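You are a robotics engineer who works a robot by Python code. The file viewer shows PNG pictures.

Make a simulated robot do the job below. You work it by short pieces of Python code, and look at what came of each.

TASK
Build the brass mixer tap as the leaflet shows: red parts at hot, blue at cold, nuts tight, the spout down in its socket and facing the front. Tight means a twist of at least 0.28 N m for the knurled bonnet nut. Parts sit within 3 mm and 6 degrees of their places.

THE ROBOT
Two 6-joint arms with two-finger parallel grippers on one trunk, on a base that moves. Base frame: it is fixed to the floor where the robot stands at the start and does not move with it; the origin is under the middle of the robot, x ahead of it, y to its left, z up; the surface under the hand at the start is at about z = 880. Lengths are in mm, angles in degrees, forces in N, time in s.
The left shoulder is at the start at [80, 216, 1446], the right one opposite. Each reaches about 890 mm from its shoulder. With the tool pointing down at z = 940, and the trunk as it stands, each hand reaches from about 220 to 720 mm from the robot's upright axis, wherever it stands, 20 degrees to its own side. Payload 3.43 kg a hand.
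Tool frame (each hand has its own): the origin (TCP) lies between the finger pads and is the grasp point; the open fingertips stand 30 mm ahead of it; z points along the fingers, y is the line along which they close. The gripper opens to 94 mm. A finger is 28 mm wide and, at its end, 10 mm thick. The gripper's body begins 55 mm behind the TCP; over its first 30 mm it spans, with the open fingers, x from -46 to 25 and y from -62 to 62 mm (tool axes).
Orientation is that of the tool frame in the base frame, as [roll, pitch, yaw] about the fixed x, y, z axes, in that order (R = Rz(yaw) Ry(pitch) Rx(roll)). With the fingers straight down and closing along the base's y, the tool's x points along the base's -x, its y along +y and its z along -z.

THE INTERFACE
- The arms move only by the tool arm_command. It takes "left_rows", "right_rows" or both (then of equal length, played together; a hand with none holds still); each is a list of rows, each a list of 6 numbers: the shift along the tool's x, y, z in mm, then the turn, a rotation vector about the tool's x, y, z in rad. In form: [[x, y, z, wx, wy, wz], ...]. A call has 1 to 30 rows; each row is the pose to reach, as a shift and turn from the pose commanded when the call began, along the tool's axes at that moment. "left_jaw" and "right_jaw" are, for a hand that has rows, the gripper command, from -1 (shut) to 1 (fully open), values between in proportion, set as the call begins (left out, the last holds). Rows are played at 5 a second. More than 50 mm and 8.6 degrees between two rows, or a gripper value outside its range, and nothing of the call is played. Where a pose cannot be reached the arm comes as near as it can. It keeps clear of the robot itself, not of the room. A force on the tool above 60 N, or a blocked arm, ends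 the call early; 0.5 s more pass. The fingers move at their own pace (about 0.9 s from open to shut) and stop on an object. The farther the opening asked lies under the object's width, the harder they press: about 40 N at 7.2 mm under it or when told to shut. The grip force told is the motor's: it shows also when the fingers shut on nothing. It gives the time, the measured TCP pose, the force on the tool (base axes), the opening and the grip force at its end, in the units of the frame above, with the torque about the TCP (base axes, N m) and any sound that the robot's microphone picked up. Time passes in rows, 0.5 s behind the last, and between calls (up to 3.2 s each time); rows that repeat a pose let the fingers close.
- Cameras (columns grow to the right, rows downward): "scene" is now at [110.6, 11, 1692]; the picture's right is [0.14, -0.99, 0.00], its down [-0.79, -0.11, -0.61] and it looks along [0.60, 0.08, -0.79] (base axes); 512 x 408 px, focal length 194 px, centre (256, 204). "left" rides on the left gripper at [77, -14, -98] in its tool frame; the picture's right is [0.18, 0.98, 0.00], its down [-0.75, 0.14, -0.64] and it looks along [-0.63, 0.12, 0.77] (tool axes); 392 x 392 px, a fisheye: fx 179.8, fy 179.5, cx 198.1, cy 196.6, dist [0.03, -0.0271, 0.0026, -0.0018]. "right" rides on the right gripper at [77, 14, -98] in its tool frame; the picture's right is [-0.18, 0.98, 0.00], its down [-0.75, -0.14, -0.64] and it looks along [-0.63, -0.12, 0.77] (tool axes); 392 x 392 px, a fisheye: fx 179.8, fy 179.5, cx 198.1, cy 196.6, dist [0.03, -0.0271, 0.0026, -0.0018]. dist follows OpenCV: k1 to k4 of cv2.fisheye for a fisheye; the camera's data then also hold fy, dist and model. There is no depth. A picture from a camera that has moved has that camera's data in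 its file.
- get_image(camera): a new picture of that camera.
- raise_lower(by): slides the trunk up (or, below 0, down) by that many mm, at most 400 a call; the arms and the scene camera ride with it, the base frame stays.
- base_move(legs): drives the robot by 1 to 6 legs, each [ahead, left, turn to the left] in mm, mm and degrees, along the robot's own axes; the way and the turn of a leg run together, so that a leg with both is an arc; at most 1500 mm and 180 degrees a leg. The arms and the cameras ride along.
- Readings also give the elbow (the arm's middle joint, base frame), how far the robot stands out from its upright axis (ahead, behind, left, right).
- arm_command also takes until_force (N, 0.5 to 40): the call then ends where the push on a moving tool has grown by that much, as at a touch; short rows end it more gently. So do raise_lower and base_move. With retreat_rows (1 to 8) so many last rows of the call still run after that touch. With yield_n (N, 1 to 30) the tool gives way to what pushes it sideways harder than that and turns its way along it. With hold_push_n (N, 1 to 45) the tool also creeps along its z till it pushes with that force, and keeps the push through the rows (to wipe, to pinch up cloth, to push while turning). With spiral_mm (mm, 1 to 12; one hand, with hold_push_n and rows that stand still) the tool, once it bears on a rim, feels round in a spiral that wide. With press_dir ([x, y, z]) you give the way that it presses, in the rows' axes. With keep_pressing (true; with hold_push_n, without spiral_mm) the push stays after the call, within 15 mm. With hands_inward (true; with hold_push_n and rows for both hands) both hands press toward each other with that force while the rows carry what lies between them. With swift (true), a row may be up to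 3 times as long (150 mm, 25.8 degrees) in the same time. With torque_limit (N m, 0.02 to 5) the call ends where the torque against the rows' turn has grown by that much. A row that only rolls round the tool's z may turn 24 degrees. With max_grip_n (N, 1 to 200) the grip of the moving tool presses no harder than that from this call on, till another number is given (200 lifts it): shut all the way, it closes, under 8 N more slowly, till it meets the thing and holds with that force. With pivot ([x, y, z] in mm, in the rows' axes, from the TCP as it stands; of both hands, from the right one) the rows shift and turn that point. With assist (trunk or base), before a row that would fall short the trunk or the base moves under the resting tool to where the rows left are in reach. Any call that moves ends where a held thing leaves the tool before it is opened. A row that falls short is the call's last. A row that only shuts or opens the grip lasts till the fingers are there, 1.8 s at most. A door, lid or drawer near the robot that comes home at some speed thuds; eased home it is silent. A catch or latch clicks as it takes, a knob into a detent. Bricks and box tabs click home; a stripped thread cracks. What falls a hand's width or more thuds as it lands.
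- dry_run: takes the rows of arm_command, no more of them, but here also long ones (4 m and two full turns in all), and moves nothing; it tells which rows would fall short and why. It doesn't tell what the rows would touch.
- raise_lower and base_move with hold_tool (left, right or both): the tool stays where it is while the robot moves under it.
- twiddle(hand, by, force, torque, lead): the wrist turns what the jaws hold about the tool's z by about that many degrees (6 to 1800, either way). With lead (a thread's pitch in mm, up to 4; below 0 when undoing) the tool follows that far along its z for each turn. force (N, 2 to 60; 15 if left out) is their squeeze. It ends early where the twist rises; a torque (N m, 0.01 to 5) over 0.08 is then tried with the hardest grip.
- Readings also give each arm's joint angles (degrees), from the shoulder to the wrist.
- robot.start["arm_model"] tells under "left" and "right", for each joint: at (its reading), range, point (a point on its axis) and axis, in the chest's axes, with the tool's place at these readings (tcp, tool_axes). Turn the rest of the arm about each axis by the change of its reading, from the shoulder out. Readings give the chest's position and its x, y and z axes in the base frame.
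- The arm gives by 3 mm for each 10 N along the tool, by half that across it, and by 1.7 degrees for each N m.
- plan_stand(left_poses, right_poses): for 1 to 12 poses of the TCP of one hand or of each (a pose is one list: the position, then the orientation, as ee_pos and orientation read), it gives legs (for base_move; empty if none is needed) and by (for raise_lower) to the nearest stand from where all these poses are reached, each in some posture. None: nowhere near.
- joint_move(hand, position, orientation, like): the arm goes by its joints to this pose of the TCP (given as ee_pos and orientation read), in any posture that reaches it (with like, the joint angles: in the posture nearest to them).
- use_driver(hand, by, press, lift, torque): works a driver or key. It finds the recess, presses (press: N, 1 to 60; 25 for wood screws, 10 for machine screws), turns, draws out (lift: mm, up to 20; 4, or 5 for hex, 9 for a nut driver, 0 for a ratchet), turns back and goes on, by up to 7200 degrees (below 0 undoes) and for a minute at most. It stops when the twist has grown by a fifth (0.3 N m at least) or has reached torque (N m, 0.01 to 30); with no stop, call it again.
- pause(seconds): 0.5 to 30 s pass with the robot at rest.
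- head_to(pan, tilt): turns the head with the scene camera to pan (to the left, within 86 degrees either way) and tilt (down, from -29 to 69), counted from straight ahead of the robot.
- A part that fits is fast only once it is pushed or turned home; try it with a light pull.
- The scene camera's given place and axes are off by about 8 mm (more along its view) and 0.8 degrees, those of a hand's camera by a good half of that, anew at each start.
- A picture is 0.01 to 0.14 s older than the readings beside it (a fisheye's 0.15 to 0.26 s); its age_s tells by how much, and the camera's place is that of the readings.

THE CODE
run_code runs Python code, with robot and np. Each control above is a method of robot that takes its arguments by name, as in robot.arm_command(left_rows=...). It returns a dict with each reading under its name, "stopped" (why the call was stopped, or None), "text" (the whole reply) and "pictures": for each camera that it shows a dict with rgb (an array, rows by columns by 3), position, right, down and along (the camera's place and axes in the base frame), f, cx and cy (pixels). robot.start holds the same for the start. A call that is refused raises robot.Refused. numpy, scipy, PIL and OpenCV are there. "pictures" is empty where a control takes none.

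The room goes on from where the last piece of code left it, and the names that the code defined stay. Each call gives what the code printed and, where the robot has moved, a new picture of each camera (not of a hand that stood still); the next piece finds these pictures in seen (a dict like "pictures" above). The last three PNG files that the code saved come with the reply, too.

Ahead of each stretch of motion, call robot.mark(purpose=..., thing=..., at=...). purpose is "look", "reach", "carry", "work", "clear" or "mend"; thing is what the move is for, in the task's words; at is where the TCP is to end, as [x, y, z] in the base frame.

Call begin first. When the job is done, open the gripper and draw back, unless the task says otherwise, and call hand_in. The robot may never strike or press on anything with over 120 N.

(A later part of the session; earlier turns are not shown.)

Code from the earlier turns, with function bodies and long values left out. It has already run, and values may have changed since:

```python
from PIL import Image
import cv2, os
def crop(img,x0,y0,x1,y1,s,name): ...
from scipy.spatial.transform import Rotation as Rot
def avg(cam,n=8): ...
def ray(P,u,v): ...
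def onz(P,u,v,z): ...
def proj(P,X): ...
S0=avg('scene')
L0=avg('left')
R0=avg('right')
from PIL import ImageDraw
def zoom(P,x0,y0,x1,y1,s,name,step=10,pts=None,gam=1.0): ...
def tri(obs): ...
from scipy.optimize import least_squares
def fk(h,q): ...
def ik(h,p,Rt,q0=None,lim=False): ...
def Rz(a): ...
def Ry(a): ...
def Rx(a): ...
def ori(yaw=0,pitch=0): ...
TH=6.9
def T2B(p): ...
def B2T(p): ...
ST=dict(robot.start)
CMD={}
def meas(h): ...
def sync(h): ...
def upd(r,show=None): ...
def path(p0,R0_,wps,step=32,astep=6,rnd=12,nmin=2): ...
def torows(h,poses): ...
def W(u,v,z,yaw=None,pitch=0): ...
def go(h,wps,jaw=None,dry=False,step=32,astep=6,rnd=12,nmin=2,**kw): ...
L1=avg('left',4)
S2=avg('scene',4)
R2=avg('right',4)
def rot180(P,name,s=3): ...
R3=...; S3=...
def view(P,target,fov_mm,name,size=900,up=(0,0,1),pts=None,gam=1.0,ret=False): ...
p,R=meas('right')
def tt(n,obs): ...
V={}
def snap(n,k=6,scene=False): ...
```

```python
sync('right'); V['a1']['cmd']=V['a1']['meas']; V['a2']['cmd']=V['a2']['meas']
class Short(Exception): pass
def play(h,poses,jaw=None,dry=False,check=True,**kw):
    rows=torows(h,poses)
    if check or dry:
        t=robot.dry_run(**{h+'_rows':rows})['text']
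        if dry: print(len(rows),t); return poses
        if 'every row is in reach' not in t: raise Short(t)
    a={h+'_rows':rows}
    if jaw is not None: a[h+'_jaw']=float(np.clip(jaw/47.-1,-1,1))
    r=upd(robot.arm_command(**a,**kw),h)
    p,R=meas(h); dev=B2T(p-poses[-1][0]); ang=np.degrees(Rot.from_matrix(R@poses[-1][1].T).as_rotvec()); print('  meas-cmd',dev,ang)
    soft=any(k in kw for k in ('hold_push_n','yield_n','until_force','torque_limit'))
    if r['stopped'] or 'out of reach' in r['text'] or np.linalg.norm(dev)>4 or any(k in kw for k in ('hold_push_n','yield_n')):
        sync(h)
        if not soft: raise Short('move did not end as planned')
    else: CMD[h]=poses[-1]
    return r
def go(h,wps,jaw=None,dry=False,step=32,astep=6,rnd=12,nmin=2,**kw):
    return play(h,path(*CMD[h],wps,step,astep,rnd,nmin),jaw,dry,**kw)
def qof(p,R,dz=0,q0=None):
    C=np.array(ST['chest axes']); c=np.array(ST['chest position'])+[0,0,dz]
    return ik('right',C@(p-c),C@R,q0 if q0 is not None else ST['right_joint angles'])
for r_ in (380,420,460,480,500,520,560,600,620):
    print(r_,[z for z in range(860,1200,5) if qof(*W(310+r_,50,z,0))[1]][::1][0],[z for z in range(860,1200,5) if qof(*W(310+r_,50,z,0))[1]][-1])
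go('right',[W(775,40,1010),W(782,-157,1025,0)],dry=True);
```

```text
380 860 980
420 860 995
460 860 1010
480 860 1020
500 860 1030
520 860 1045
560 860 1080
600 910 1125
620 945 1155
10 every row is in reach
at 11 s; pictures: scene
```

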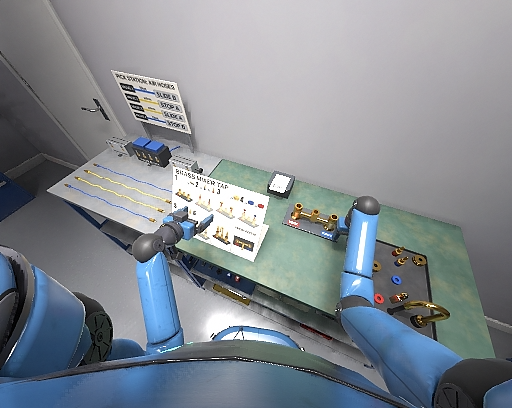

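```python
go('right',[W(772,30,1005),W(780,-152,1015,0)])
P=snap('a3',scene=True)
zoom(P,60,10,340,250,4,'b.png',20,gam=.75)
zoom(P,165,120,235,225,10,'a.png',10,gam=.75)
```

```text
t 13.1 T [ 779.68 -152.07 1015.  ] ori [179.8, 0.1, -173.4] F [-0.1, -0.5, 0.5] M [-0.02, 0.02, 0.02] w 45.9 gf 0.1 q [38.5, 27.3, 0.0, 83.8, 0.1, -111.1, -23.2] chest [148.7, 257.1, 1445.1]
>> right joints allow a turn about the tool's z of: [190.0, -140.0]
  meas-cmd [-0.32 -0.07 -0.  ] [ 0.21 -0.08 -0.3 ]
at 13 s; pictures: scene, right, b.png, a.png
```

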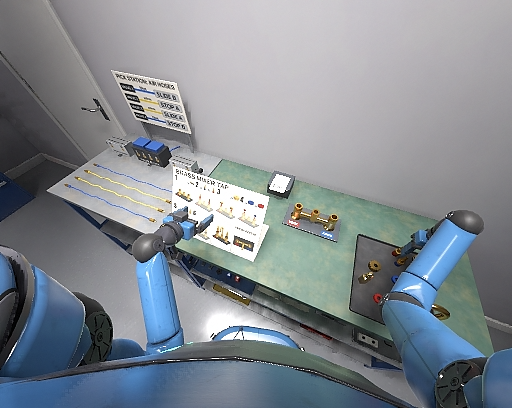

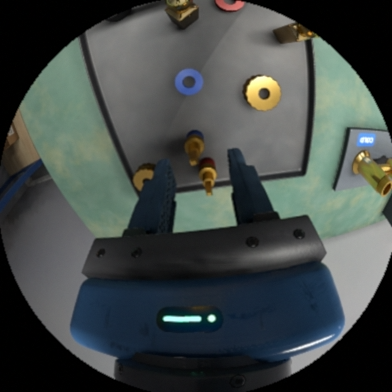

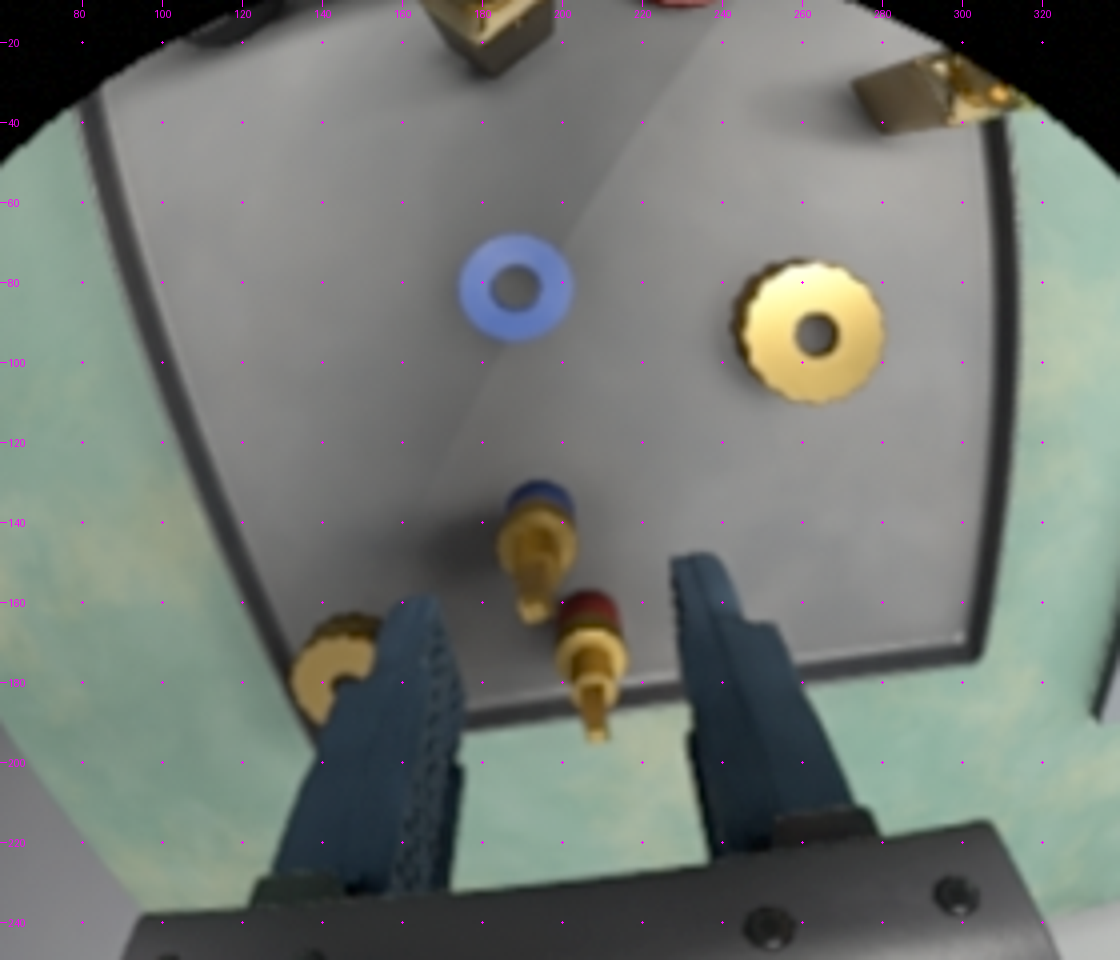

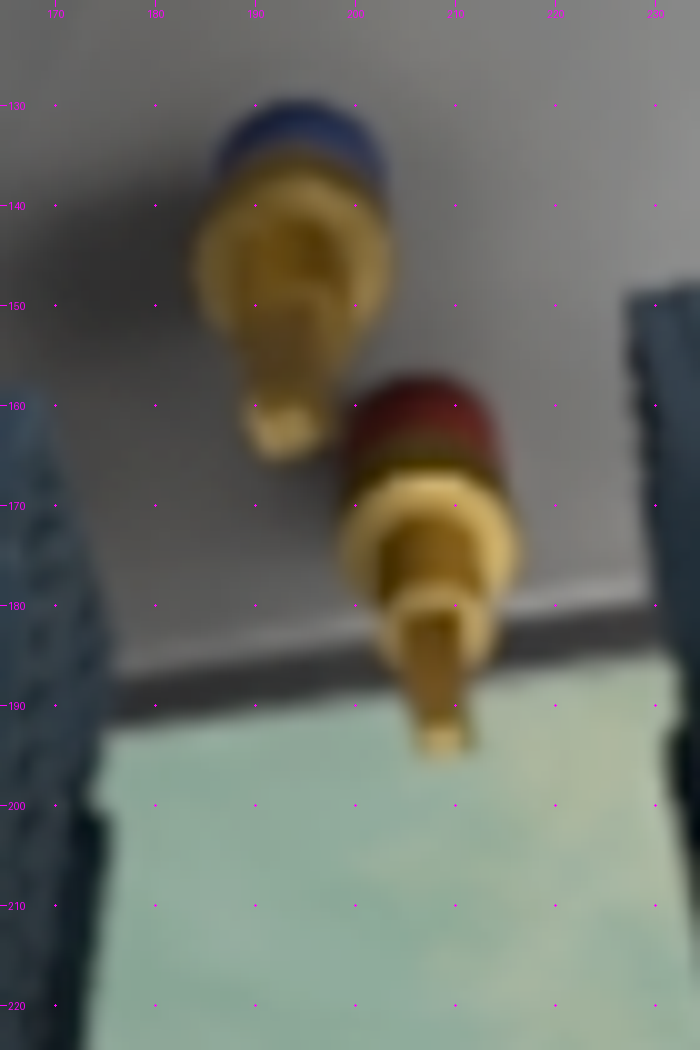

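```python
R3['meas']=(np.array([674.7,336.0,999.8]),Rot.from_euler('xyz',[180,0,-158.1],degrees=True).as_matrix()); R3['q']=[-11.85,16.98,0,96.99,0,-113.96,11.84]; R3['w']=93.7; V['r3']=R3
al=np.array([-0.6310,-0.1176,0.7668]); rt=np.array([-0.1831,0.9831,0]); al/=np.linalg.norm(al); rt-=al*(rt@al); rt/=np.linalg.norm(rt); RC0=np.stack([rt,np.cross(al,rt),al],1); TC0=np.array([77.,14.3,-97.7])
def mk(P,p,R,tc=None,rc=None):
    tc=TC if tc is None else tc; rc=RC if rc is None else rc
    Q=dict(P); M=R@rc; Q.update(position=p+R@tc,right=M[:,0],down=M[:,1],along=M[:,2]); return Q
TC,RC=TC0.copy(),RC0.copy()
for n,f in (('r3','a.png'),('a1','b.png'),('a2','c.png')):
    P=V[n]; Q=mk(P,np.zeros(3),np.eye(3)); w=P['w']/2
    pts=[[x,s*w,z] for s in(-1,1) for x in (-14,-10,0,10,14) for z in (30,)]+[[x,s*w,z] for s in(-1,1) for x in (-14,14) for z in (20,10,0,-10,-20)]+[[x,s*(w+10),30] for s in(-1,1) for x in (10,14)]
    zoom(Q,115,135,295,225,8,f,10,pts,gam=.6)
```

```text
at 13 s; pictures: a.png, b.png, c.png
```

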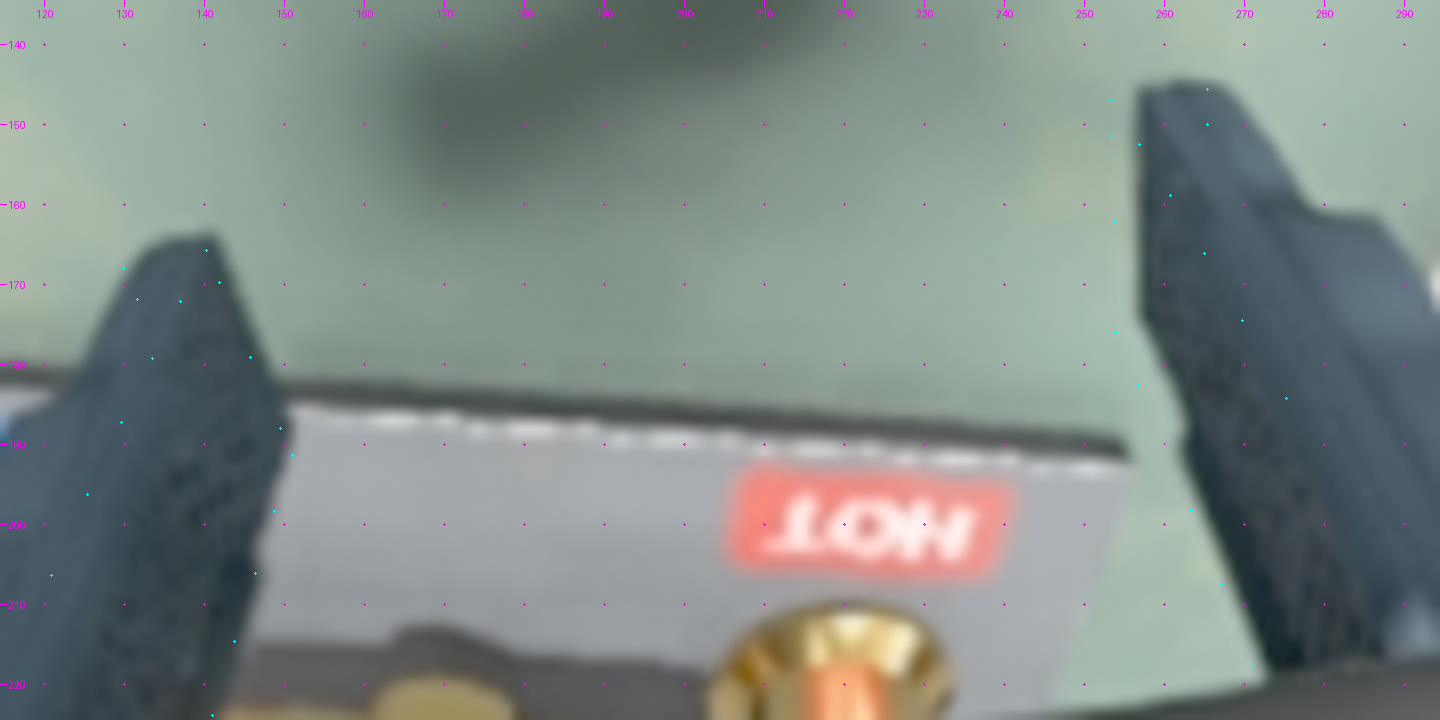

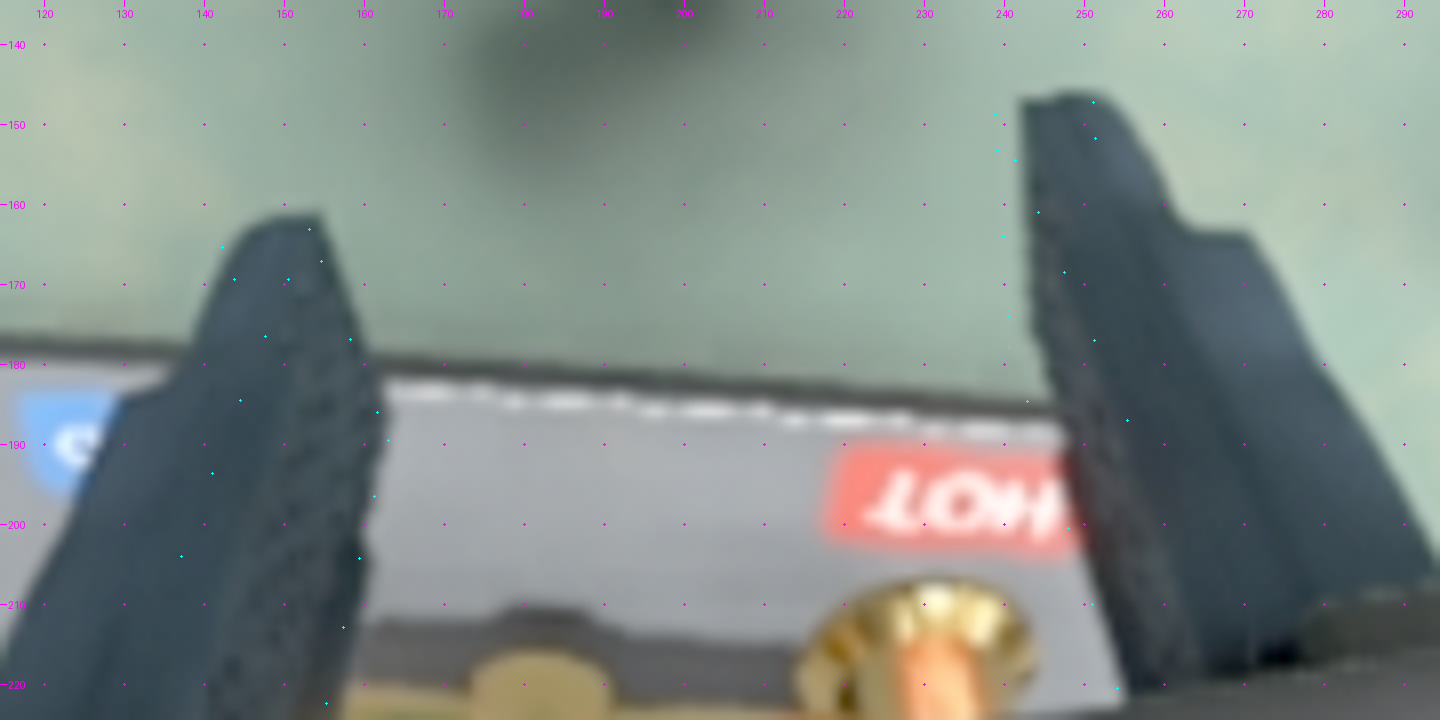

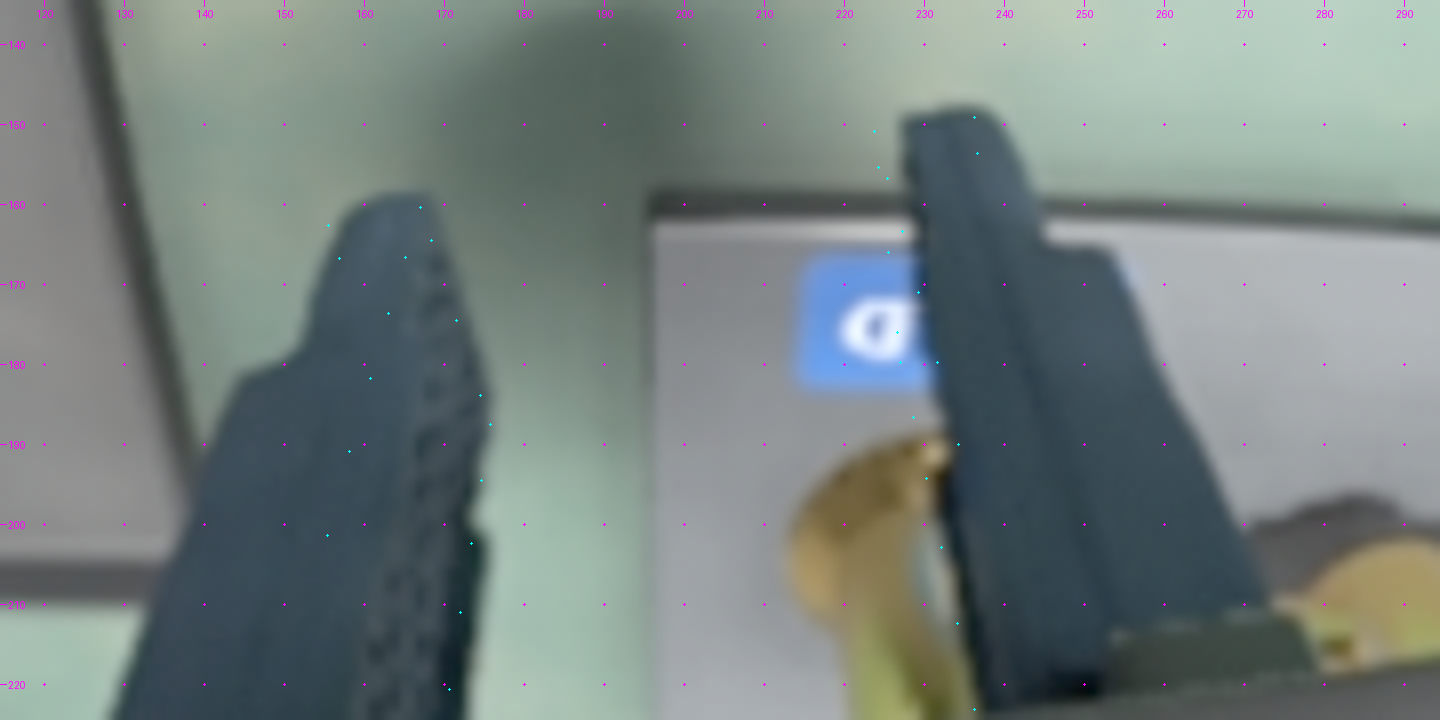

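```python
from scipy.ndimage import gaussian_filter, binary_erosion
R0['meas']=(np.array([516.6,-123.6,1000.0]),ori(0)); V['r0']=R0
R2['meas']=(np.array([448.6,292.7,1000.0]),ori(22)); V['r2']=R2
def pose0(P):
    M=np.stack([P['right'],P['down'],P['along']],1); Rc=Rot.from_matrix(M@RC0.T).as_matrix(); pc=P['position']-Rc@TC0
    p,R=P['meas']; return (p+pc)/2, Rot.from_matrix([R,Rc]).mean().as_matrix()
def ortho(P,u0,u1,v0,v1,z,res=1.,img=None,interp=cv2.INTER_CUBIC):
    us=np.arange(u1,u0,-res); vs=np.arange(v1,v0,-res); VV,UU=np.meshgrid(vs,us)
    Q=np.stack([UU.ravel(),VV.ravel(),np.full(UU.size,z)],1)@Rz(TH).T
    uv=proj(P,Q).astype(np.float32).reshape(len(us),len(vs),2)
    return cv2.remap(P['rgb'] if img is None else img,uv[...,0],uv[...,1],interp),uv
def feat(P,z=880):
    im,uv=ortho(P,490,1100,-400,500,z,1.5); f=im.astype(float)+1
    g=np.log(f[...,1]/f[...,0]); gb=np.log(f[...,1]/f[...,2])
    m=(g>0.03)&(gb>0.03)&(gb<0.3)&(f[...,1]>70)&(np.hypot(uv[...,0]-196,uv[...,1]-196)<190)
    sc=np.minimum(np.linalg.norm(np.gradient(uv,axis=0),axis=2),np.linalg.norm(np.gradient(uv,axis=1),axis=2))
    m&=sc>0.4
    m=binary_erosion(m,iterations=4); c=np.log(f[...,0]/f[...,2]); mf=m.astype(float)
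    F=(gaussian_filter(c*mf,1.5)/(gaussian_filter(mf,1.5)+1e-6)-gaussian_filter(c*mf,8)/(gaussian_filter(mf,8)+1e-6))*mf
    return F.astype(np.float32),m,uv
names=['r0','r2','r3','a1','a2','a3']
for n in names:
    P=V[n]; p,R=pose0(P); print(n,B2T(p),B2T(p-P['meas'][0]),np.degrees(Rot.from_matrix(R@P['meas'][1].T).as_rotvec()))
FE={n:feat(mk(V[n],*pose0(V[n]))) for n in names}
ims=[np.clip(128+FE[n][0]*2500,0,255).astype(np.uint8) for n in names]
Image.fromarray(np.vstack([np.hstack(ims[:2]),np.hstack(ims[2:4]),np.hstack(ims[4:])])).save('a.png')
```

```text
r0 [ 498.13 -184.58  999.85] [ 0.12  0.19 -0.15] [-0.  0.  0.]
r2 [479.93 236.87 999.96] [-0.58  0.18 -0.04] [ 0.01 -0.   -0.07]
r3 [ 709.32  252.21 1000.24] [-0.86 -0.3   0.44] [-0.04 -0.04 -0.08]
a1 [ 713.83  232.75 1005.1 ] [0.44 0.27 0.9 ] [ 0.03 -0.03 -0.05]
a2 [765.62  93.35 980.65] [-0.17  0.58  0.55] [ 0.01 -0.04 -0.01]
a3 [ 779.48 -151.69 1015.35] [-0.2   0.38  0.35] [-0.07 -0.04  0.01]
at 13 s; pictures: a.png
```

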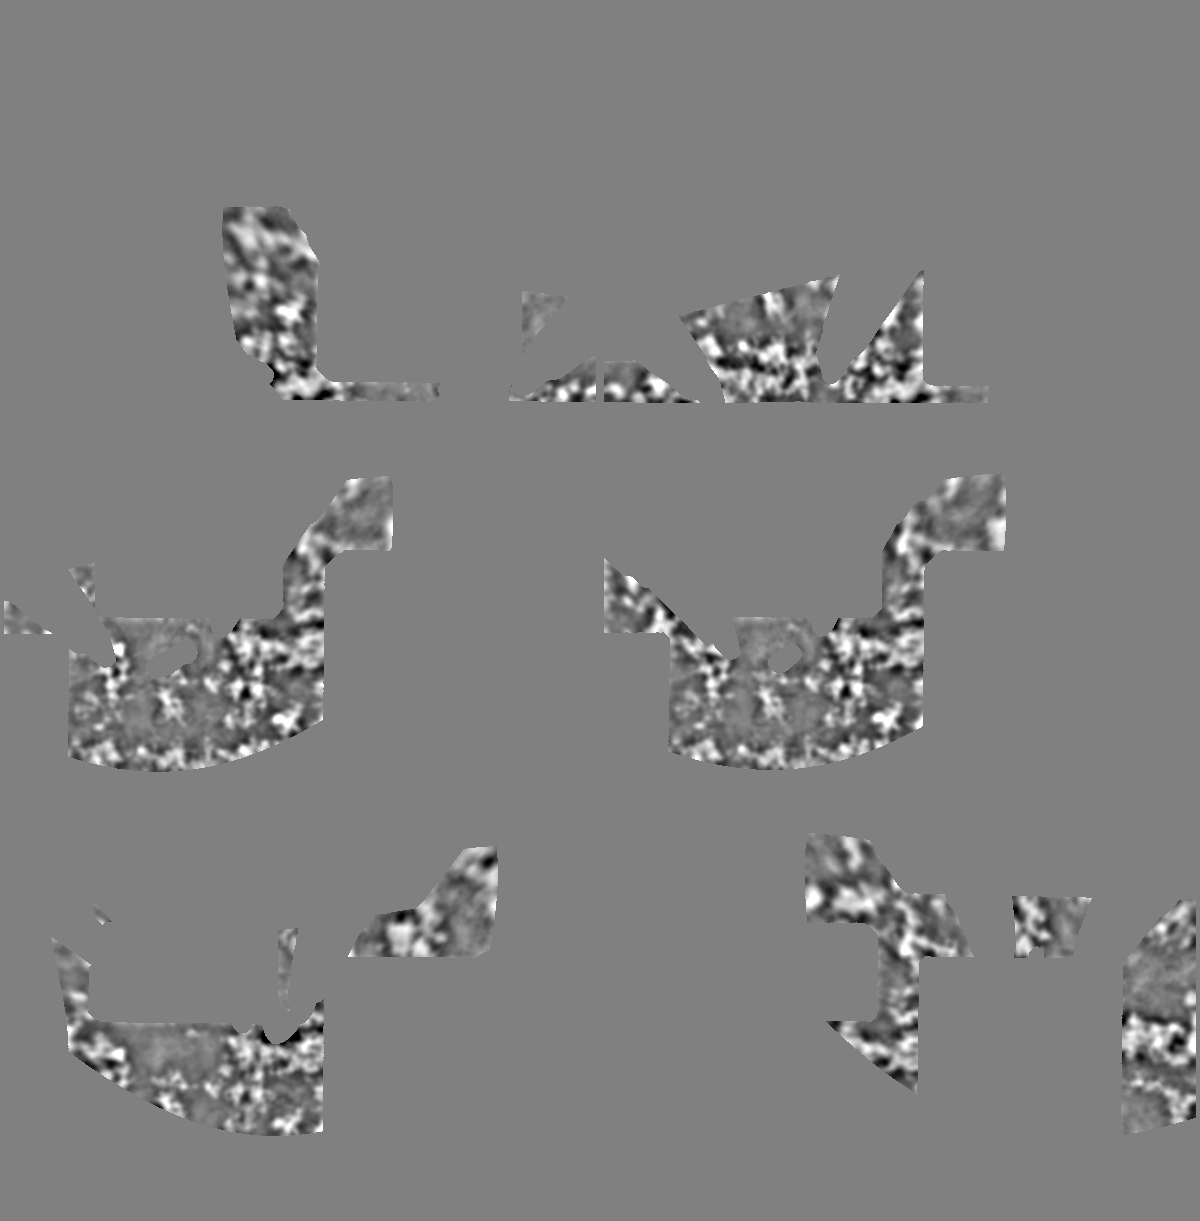

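```python
PD={}
def cam(n):
    P=V[n]; p,R=pose0(P); d=PD.get(n,np.zeros(6))
    return mk(P,p+d[:3],Rot.from_rotvec(np.radians(d[3:])).as_matrix()@R)
def tile(P,u,v,hw=10,s=12,label='',gam=.75,pts=None,tick=5):
    x0=int(round(u))-hw; y0=int(round(v))-hw; n=2*hw+1
    img=np.pad(P['rgb'],((80,80),(80,80),(0,0)))[y0+80:y0+80+n,x0+80:x0+80+n]
    img=(255*(img/255.)**gam).astype(np.uint8)
    im=Image.fromarray(img).resize((n*s,n*s),Image.BICUBIC); d=ImageDraw.Draw(im)
    for x in range(x0,x0+n):
        if x%tick==0:
            d.text(((x-x0+.5)*s-8,1),str(x),fill=(255,0,255))
            for y in range(y0,y0+n):
                if y%tick==0: X=(x-x0+.5)*s;Y=(y-y0+.5)*s; d.point([(X,Y),(X+1,Y),(X,Y+1),(X-1,Y),(X,Y-1)],fill=(255,0,255))
    for y in range(y0,y0+n):
        if y%tick==0: d.text((1,(y-y0+.5)*s-5),str(y),fill=(255,0,255))
    if pts is not None:
        for a,b in proj(P,pts):
            X=(a-x0+.5)*s;Y=(b-y0+.5)*s; d.rectangle([X-.5,Y-.5,X+.5,Y+.5],fill=(0,255,255))
    d.text((30,n*s-12),label,fill=(255,255,0)); return im
def montage(ims,cols,name):
    w,h=ims[0].size; rows=(len(ims)+cols-1)//cols; M=Image.new('RGB',(cols*(w+4),rows*(h+4)))
    for i,im in enumerate(ims): M.paste(im,((i%cols)*(w+4),(i//cols)*(h+4)))
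    M.save(name)
LM=dict(nut1=([735,-63,901],['r3','a1','a2','a3']),blue=([714,-148,892],['r2','a2','a3']),rstem=([826,-144,950],['r3','a1','a2','a3']),bstem=([788,-157,950],['a2','a3']),
  pc=([785,96,890],['r3','a1','a2','a3']),ph=([790,354,890],['r3','a2']),tc=([870,10,893],['r3','a1','a2','a3']))
ims=[]
for k,(X,vs) in LM.items():
    for n in vs:
        P=cam(n); u,v=proj(P,T2B(X))[0]; ims.append(tile(P,u,v,11,12,k+' '+n))
montage(ims[:13],5,'a.png'); montage(ims[13:],5,'b.png')
```

```text
at 13 s; pictures: a.png, b.png
```

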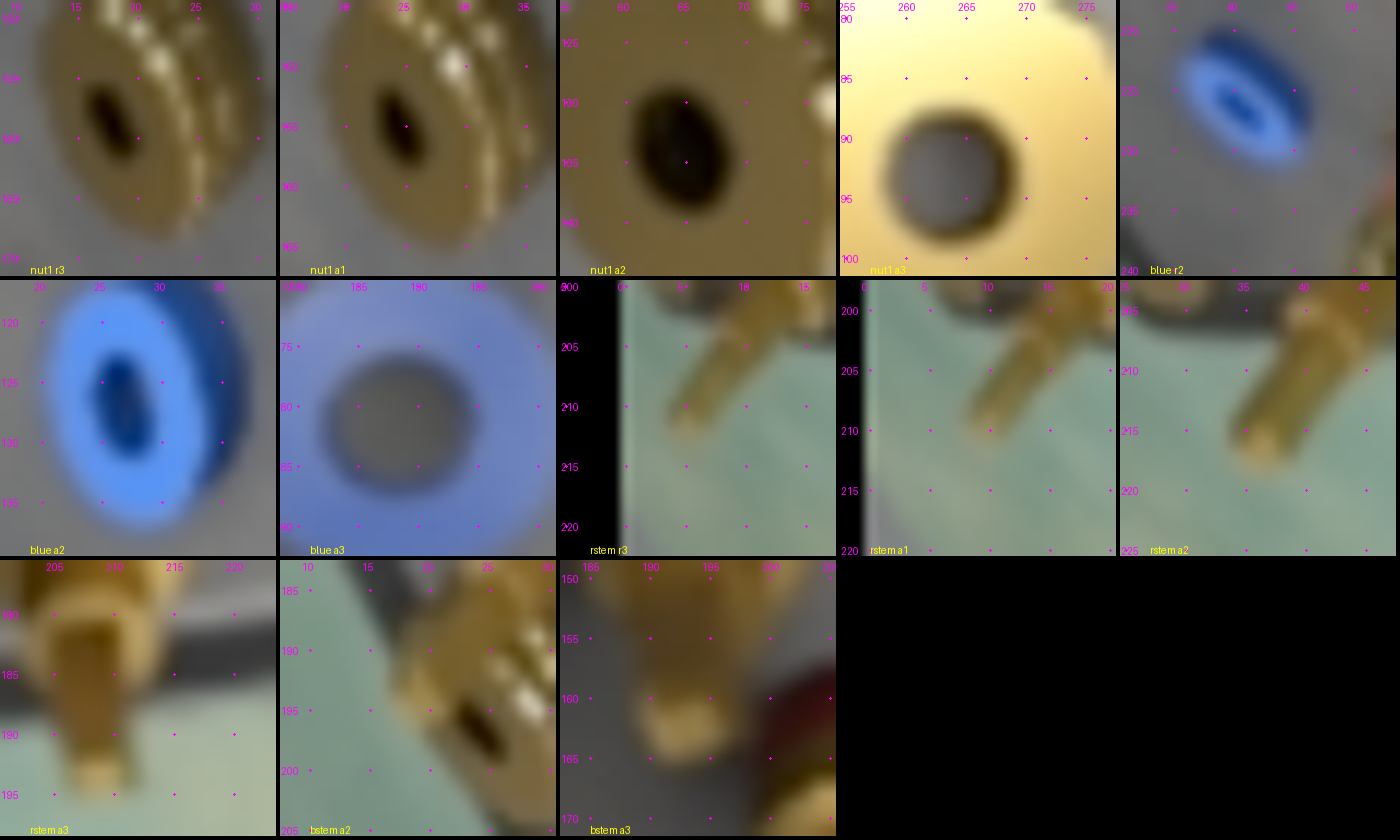

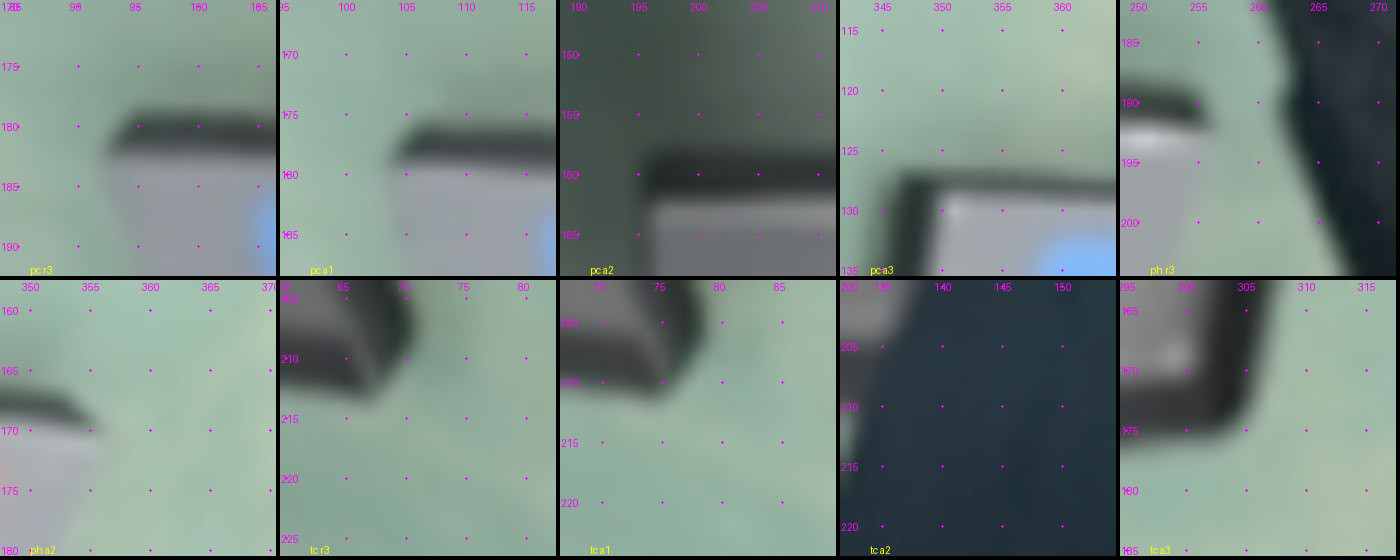

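```python
OBS=dict(nut1={'r3':(17.8,158.8),'a1':(24.6,155.3),'a2':(64.6,133.8),'a3':(263.7,93.1)},
 blue={'r2':(40.5,226.6),'a2':(27.1,127.0),'a3':(188.4,81.5)},
 rstem={'r3':(5.2,211.8),'a1':(9.6,209.9),'a2':(36.3,216.5),'a3':(208.5,193.6)},
 bstem={'a2':(19.2,194.2),'a3':(193.0,162.7)},
 pc={'r3':(92.1,182.3),'a1':(103.5,178.8),'a2':(196.0,162.1),'a3':(349.6,128.3)},
 ph={'r3':(256.3,192.3),'a2':(356.2,170.1)},
 tc={'r3':(67.8,213.8),'a1':(75.6,211.8),'a3':(304.8,175.6)})
FING=[(93.7,1,-1,141.4,163.4),(93.7,1,1,256.6,145.0),(93.7,-1,-1,151.5,187.3),(93.7,-1,1,256.7,173.5),(70,1,-1,154.6,161.0),(70,1,1,241.8,146.7),(70,-1,-1,163.5,185.5),(70,-1,1,243.5,175.5),(45.9,1,-1,168.3,158.6),(45.9,1,1,227.0,148.8),(45.9,-1,-1,175.8,183.5)]
def texmatch(names,z=880):
    FE={n:feat(cam(n),z) for n in names}; out=[]; h=13; S=7
    for i in range(h+S,400-h-S,14):
      for j in range(h+S,600-h-S,14):
        vs=[n for n in names if FE[n][1][i-h-2:i+h+3,j-h-2:j+h+3].mean()>.97]
        if len(vs)<2: continue
        sc={n:abs(np.cross(FE[n][2][i+1,j]-FE[n][2][i,j],FE[n][2][i,j+1]-FE[n][2][i,j])) for n in vs}
        ref=max(vs,key=sc.get); Tm=FE[ref][0][i-h:i+h+1,j-h:j+h+1]
        if Tm.std()<.01: continue
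        o={ref:tuple(FE[ref][2][i,j])}
        for n in vs:
            if n==ref: continue
            c=cv2.matchTemplate(FE[n][0][i-h-S:i+h+S+1,j-h-S:j+h+S+1],Tm,cv2.TM_CCOEFF_NORMED); a,b=np.unravel_index(c.argmax(),c.shape)
            if c.max()<.85 or a in(0,2*S) or b in(0,2*S): continue
            da=.5*(c[a-1,b]-c[a+1,b])/(c[a-1,b]-2*c[a,b]+c[a+1,b]); db=.5*(c[a,b-1]-c[a,b+1])/(c[a,b-1]-2*c[a,b]+c[a,b+1])
            o[n]=tuple(proj(cam(n),T2B([1100-1.5*(i+a+da-S),500-1.5*(j+b+db-S),z]))[0])
        if len(o)>1: out.append((np.array([1100-1.5*i,500-1.5*j]),o))
    return out
PT={}
def ba(names,TX,verbose=True):
    global TC,RC,ZT
    keys=list(OBS); X0=[B2T(tri([(cam(n),*uv) for n,uv in OBS[k].items()])[0]) for k in keys]
    x0=np.r_[np.zeros(6),880,13.5,0.5,np.zeros(6*len(names)),np.ravel(X0),np.ravel([t[0] for t in TX])]
    P0={n:pose0(V[n]) for n in names}; o1=9+6*len(names); o2=o1+3*len(keys)
    idx={n:([i for i,k in enumerate(keys) if n in OBS[k]],np.array([OBS[k][n] for k in keys if n in OBS[k]]).reshape(-1,2),[i for i,t in enumerate(TX) if n in t[1]],np.array([t[1][n] for t in TX if n in t[1]]).reshape(-1,2)) for n in names}
    FG=np.array(FING)
    def f(x,parts=False):
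        tc=TC0+x[:3]; rc=Rot.from_rotvec(np.radians(x[3:6])).as_matrix()@RC0
        r=[x[:3]/3,x[3:6]/.4,[(x[6]-880)/5,(x[7]-13.5)/.7,(x[8]-.5)/.5]]; out={}
        Q=mk(R3,np.zeros(3),np.eye(3),tc,rc); e=proj(Q,np.c_[FG[:,1]*x[7],FG[:,2]*(FG[:,0]/2+x[8]),np.full(len(FG),30)])-FG[:,3:]; r.append((e/np.where(FG[:,1:2]>0,.4,.8)).ravel()); out['fing']=e
        X=x[o1:o2].reshape(-1,3)@Rz(TH).T; Y=np.c_[x[o2:].reshape(-1,2),np.full(len(TX),x[6])]@Rz(TH).T
        for i,n in enumerate(names):
            d=x[9+6*i:15+6*i]; s=1.6 if n in('r0','r2') else 1; r.append(d/np.array([.45,.45,.45,.06,.06,.06])/s)
            Q=mk(R3,P0[n][0]+d[:3],Rot.from_rotvec(np.radians(d[3:])).as_matrix()@P0[n][1],tc,rc); a,ua,b,ub=idx[n]
            if a: e=proj(Q,X[a])-ua; r.append(e.ravel()/.3); out[n]=e
            if b: e=proj(Q,Y[b])-ub; r.append(e.ravel()/.45); out[n+'_tex']=e
        return out if parts else np.concatenate(r)
    s=least_squares(f,x0,loss='soft_l1',f_scale=1.5); x=s.x; sd=np.sqrt(np.diag(np.linalg.pinv(s.jac.T@s.jac)))
    TC=TC0+x[:3]; RC=Rot.from_rotvec(np.radians(x[3:6])).as_matrix()@RC0; ZT=x[6]
    for i,n in enumerate(names): PD[n]=x[9+6*i:15+6*i]
    for i,k in enumerate(keys): PT[k]=x[o1+3*i:o1+3*i+3]
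    print('cal',x[:9],'sd',sd[:9])
    if verbose:
        print({k:(len(e),round(float(np.sqrt((e**2).mean())),2)) for k,e in f(x,True).items()})
        for n in names: print(n,PD[n])
    for i,k in enumerate(keys): print(k,PT[k],sd[o1+3*i:o1+3*i+3])
import warnings; warnings.filterwarnings('ignore')
TX=texmatch(names); print(len(TX)); ba(names,TX)
```

```text
94
cal [ -1.35  -2.18  -0.34   0.18  -0.28  -0.48 877.84  13.22   0.63] sd [0.73 0.27 1.1  0.07 0.12 0.08 1.24 0.24 0.31]
{'fing': (11, 0.36), 'r0_tex': (26, 0.14), 'r2': (1, 0.08), 'r2_tex': (15, 0.24), 'r3': (5, 0.12), 'r3_tex': (81, 0.11), 'a1': (4, 0.12), 'a1_tex': (82, 0.09), 'a2': (6, 0.13), 'a2_tex': (41, 0.14), 'a3': (6, 0.15), 'a3_tex': (13, 0.1)}
r0 [ 0.37 -0.33 -0.    0.   -0.03 -0.04]
r2 [ 0.6   0.07  0.27 -0.   -0.05  0.01]
r3 [ 1.14  0.23 -0.47  0.03  0.01  0.04]
a1 [-0.63  0.33  0.39 -0.02  0.01  0.  ]
a2 [-0.29 -0.51  0.11 -0.02  0.02 -0.01]
a3 [-0.21 -0.01 -0.15  0.   -0.01  0.  ]
nut1 [739.48 -69.11 901.78] [0.84 0.51 1.3 ]
blue [ 716.28 -152.93  891.5 ] [0.87 0.58 1.42]
rstem [ 836.97 -151.41  950.17] [1.02 0.6  1.32]
bstem [ 793.19 -161.15  950.15] [0.98 0.59 1.4 ]
pc [794.32  88.8  889.63] [0.94 0.48 1.34]
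ph [793.17 347.02 889.75] [1.24 1.03 1.69]
tc [871.94   4.69 895.97] [1.04 0.63 1.34]
at 13 s; pictures: none, as the robot has not moved
```

```python
def circ(c,r,z,n=36): a=np.linspace(0,2*np.pi,n,endpoint=False); return [T2B([c[0]+r*np.cos(t),c[1]+r*np.sin(t),z]) for t in a]
def sq(c,w,z,yaw,n=5):
    out=[]
    for k in range(4):
        for t in np.linspace(-1,1,n): out.append(T2B(np.r_[c[:2],z]+Rz(yaw+90*k)@[w/2,t*w/2,0]))
    return out
def side(P,c,z0,z1,hw,s=10,gam=.75,label=''):
    # resample on the upright plane through the axis c that faces the camera
    o=B2T(P['position']); d=np.r_[np.array(c[:2])-o[:2],0]; d/=np.linalg.norm(d); r=np.array([d[1],-d[0],0])
    xs=np.arange(-hw,hw,1/s); zs=np.arange(z1,z0,-1/s); X,Z=np.meshgrid(xs,zs)
    Q=(np.r_[c[:2],0]+X.reshape(-1,1)*r+Z.reshape(-1,1)*np.array([0,0,1]))@Rz(TH).T
    uv=proj(P,Q).astype(np.float32).reshape(len(zs),len(xs),2)
    im=cv2.remap(P['rgb'],uv[...,0],uv[...,1],cv2.INTER_LANCZOS4); im=Image.fromarray((255*(im/255.)**gam).astype(np.uint8)); D=ImageDraw.Draw(im)
    for z in range(int(z0//5+1)*5,int(z1),5):
        D.text((0,(z1-z)*s-5),str(z),fill=(255,0,255))
        for x in range(-int(hw//5)*5,int(hw),5): D.rectangle([(x+hw)*s-.5,(z1-z)*s-.5,(x+hw)*s+.5,(z1-z)*s+.5],fill=(255,0,255) if x else (0,255,255))
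    D.text((30,2),label+' elev %.0f az %.0f'%(np.degrees(np.arctan2(o[2]-(z0+z1)/2,np.linalg.norm(np.array(c[:2])-o[:2]))),np.degrees(np.arctan2(d[1],d[0]))),fill=(255,255,0))
    return im
def top(P,c,z,hw,s=10,gam=.75,label='',rings=(),tick=5,sqs=()):
    im,_=ortho(P,c[0]-hw,c[0]+hw,c[1]-hw,c[1]+hw,z,1/s,interp=cv2.INTER_LANCZOS4); n=int(2*hw*s); im=Image.fromarray((255*(im[:n,:n]/255.)**gam).astype(np.uint8)); D=ImageDraw.Draw(im)
    for a in range(-int(hw//tick)*tick,int(hw)+1,tick):
        D.text((0,(hw-a)*s-5),str(a),fill=(255,0,255)); D.text(((hw-a)*s-5,0),str(a),fill=(255,0,255))
        for b in range(-int(hw//tick)*tick,int(hw)+1,tick): D.rectangle([(hw-b)*s-.5,(hw-a)*s-.5,(hw-b)*s+.5,(hw-a)*s+.5],fill=(255,0,255) if a or b else (0,255,255))
    for r in rings:
        for t in np.linspace(0,2*np.pi,48,endpoint=False): X=(hw+r*np.cos(t))*s;Y=(hw+r*np.sin(t))*s; D.rectangle([X-.5,Y-.5,X+.5,Y+.5],fill=(0,255,255))
    for w,yaw in sqs:
        for p in sq(c,w,z,yaw,7): p=B2T(p); X=(hw-(p[1]-c[1]))*s;Y=(hw-(p[0]-c[0]))*s; D.rectangle([X-.5,Y-.5,X+.5,Y+.5],fill=(0,255,255))
    D.text((20,n-12),label+' %.1f %.1f z%.1f'%(c[0],c[1],z),fill=(255,255,0)); return im
montage([side(cam(n),PT[k],868,960,17,9,label=k+n) for k,n in (('rstem','a1'),('rstem','a2'),('rstem','a3'),('bstem','a2'),('bstem','a3'))],5,'a.png')
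montage([top(cam('a3'),PT[k],z,13,16,label=k) for k in ('rstem','bstem') for z in (950,933,915)],3,'b.png')
```

```text
at 13 s; pictures: a.png, b.png
```

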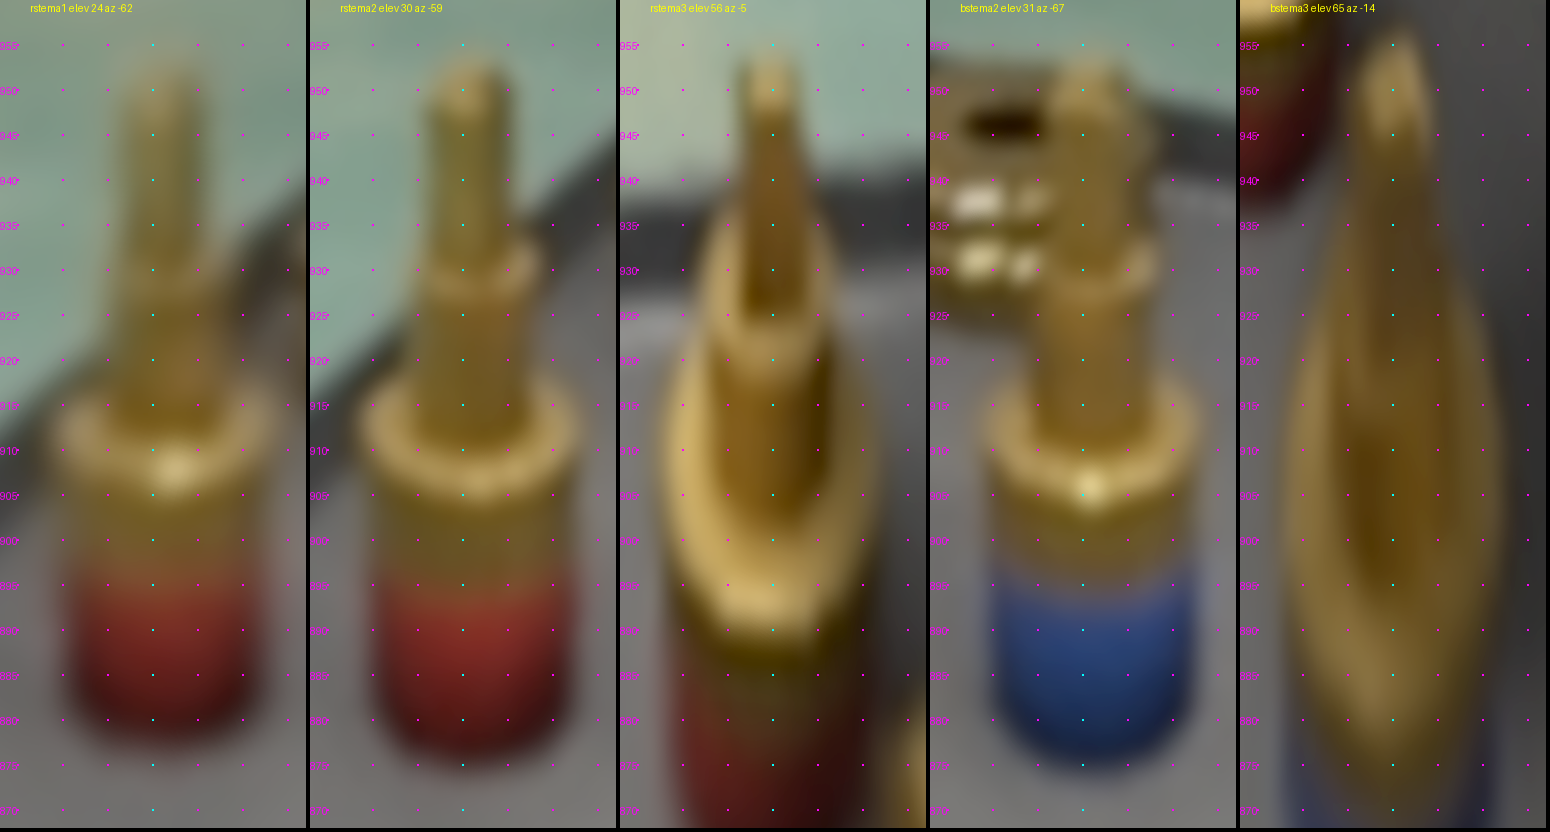

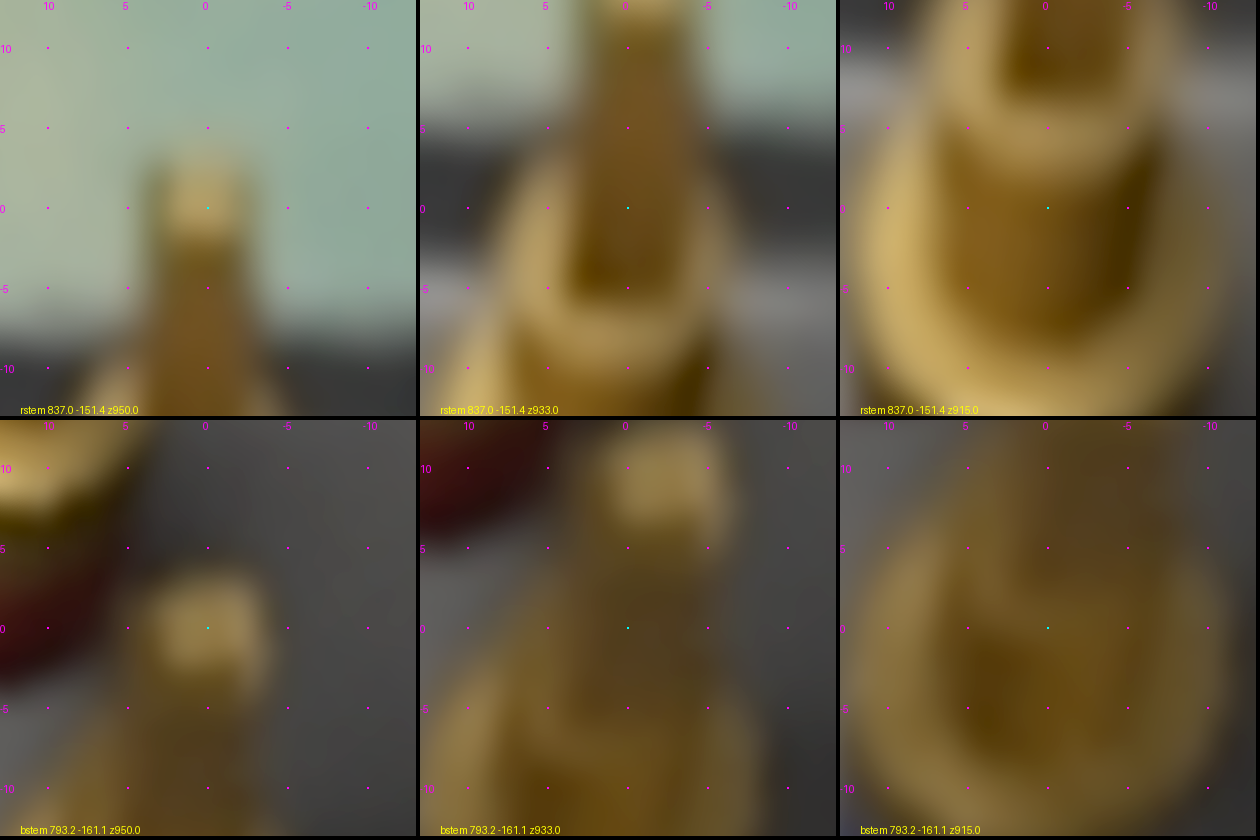

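```python
def blend(P,k=.7):
    p,R=pose0(P); c,Rc=CMD['right']; CMD['right']=(c+k*(p-c),Rot.from_rotvec(k*Rot.from_matrix(R@Rc.T).as_rotvec()).as_matrix()@Rc)
blend(V['a3'])
go('right',[W(793.2,-161.2,990,6),W(793.2,-161.2,963.5)],jaw=26,step=18,rnd=6)
P=snap('a4'); print(B2T(pose0(P)[0]))
montage([top(cam('a4'),PT[k],z,16,13,label=k) for k in ('rstem','bstem') for z in (950,930.5,912.5)],3,'b.png')
```

```text
t 14.5 T [ 792.61 -162.6   963.5 ] ori [-179.7, 0.0, -167.0] F [-0.3, 0.1, 0.2] M [0.0, -0.01, 0.0] w 26.2 gf 0.1 q [38.7, 28.6, 0.0, 72.3, -0.2, -100.9, -29.7] chest [148.7, 257.1, 1445.1]
>> right joints allow a turn about the tool's z of: [200.0, -140.0]
  meas-cmd [-0.59 -1.4  -0.  ] [-0.29 -0.07  0.1 ]
[ 792.72 -161.01  963.59]
at 14 s; pictures: scene, right, b.png
```

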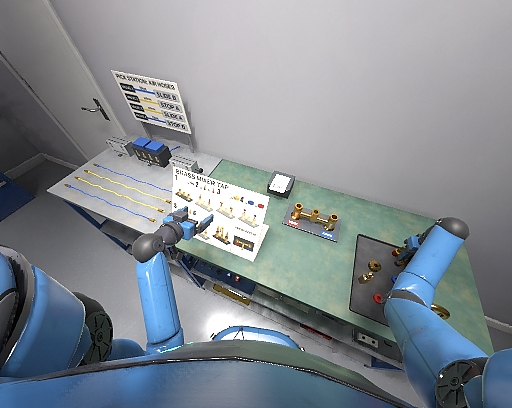

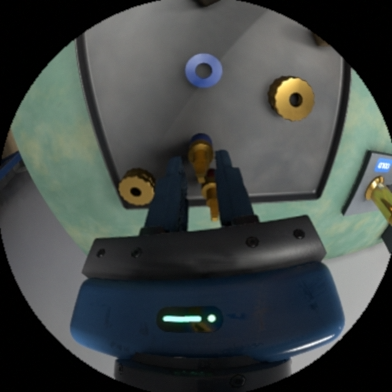

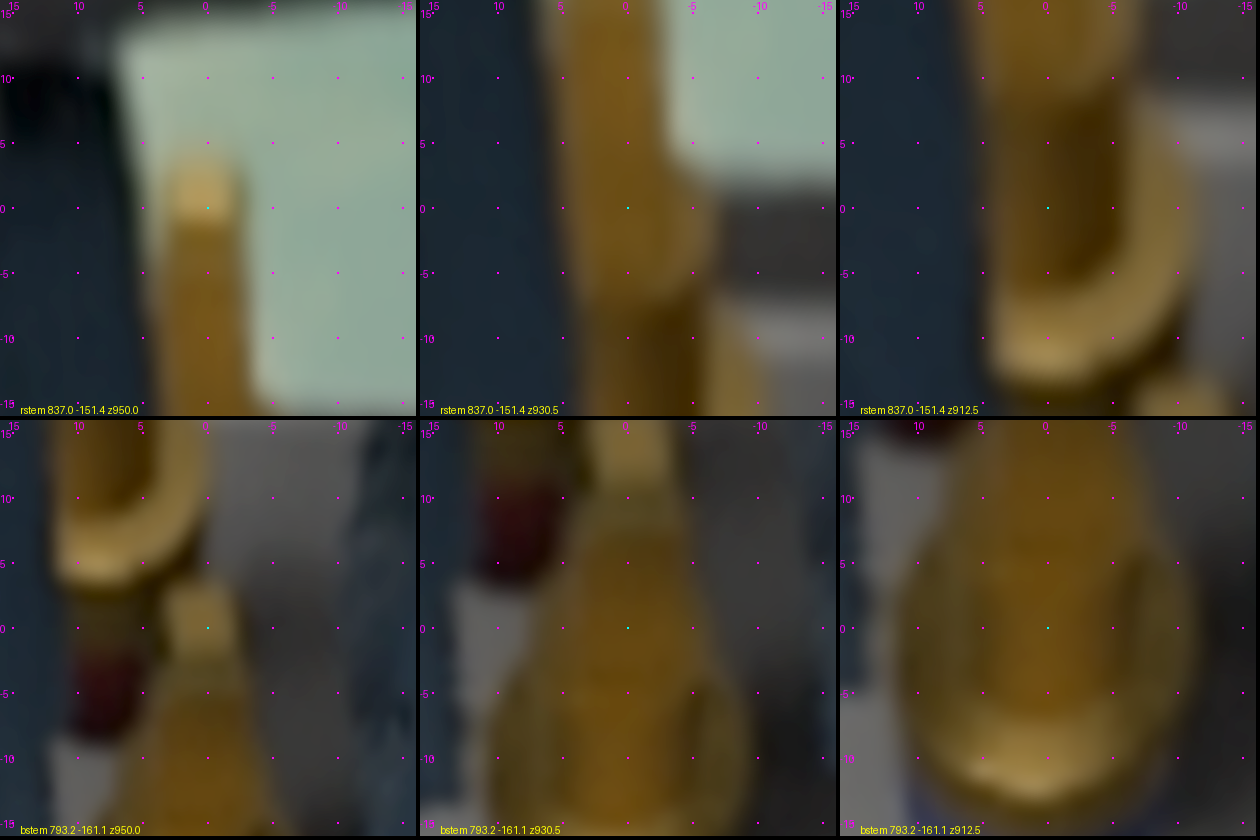

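```python
def jaw(w,n=1,**kw):
    r=upd(robot.arm_command(right_rows=[[0.]*6]*n,right_jaw=float(np.clip(w/47.-1,-1,1)),**kw),'right'); return r
jaw(0,max_grip_n=40)
P=snap('a5')
assert 3<ST['right_grip_width']<9.5
robot.mark(purpose='carry',thing='blue cartridge',at=T2B([872,136,1015]).tolist())
go('right',[W(793.2,-161.2,1000),W(808,-90,1032),W(868,80,1075,0.25)])
P=snap('a6',scene=True)
zoom(P,140,60,380,220,5,'a.png',10,gam=.75)
zoom(V['a5'],160,120,240,240,6,'b.png',10,gam=.6)
```

```text
t 15.2 T [ 793.37 -161.28  964.8 ] ori [-179.7, 0.0, -167.0] F [-0.1, -0.5, 0.1] M [-0.06, -0.01, 0.02] w 6.3 gf 39.2 q [38.7, 28.7, 0.0, 72.4, -0.2, -101.0, -29.7] chest [148.7, 257.0, 1445.1]
>> right joints allow a turn about the tool's z of: [200.0, -140.0]
t 17.9 T [ 866.03   81.25 1075.6 ] ori [-179.7, -0.1, -172.6] F [-0.2, -0.6, -0.4] M [-0.04, -0.01, 0.0] w 6.3 gf 40.2 q [11.8, 37.9, 0.0, 76.6, -0.3, -114.5, 2.7] chest [148.8, 257.1, 1445.1]
>> right joints allow a turn about the tool's z of: [170.0, -170.0]
  meas-cmd [-1.97  1.25  0.6 ] [-0.31  0.06  0.25]
at 18 s; pictures: scene, right, a.png, b.png
```

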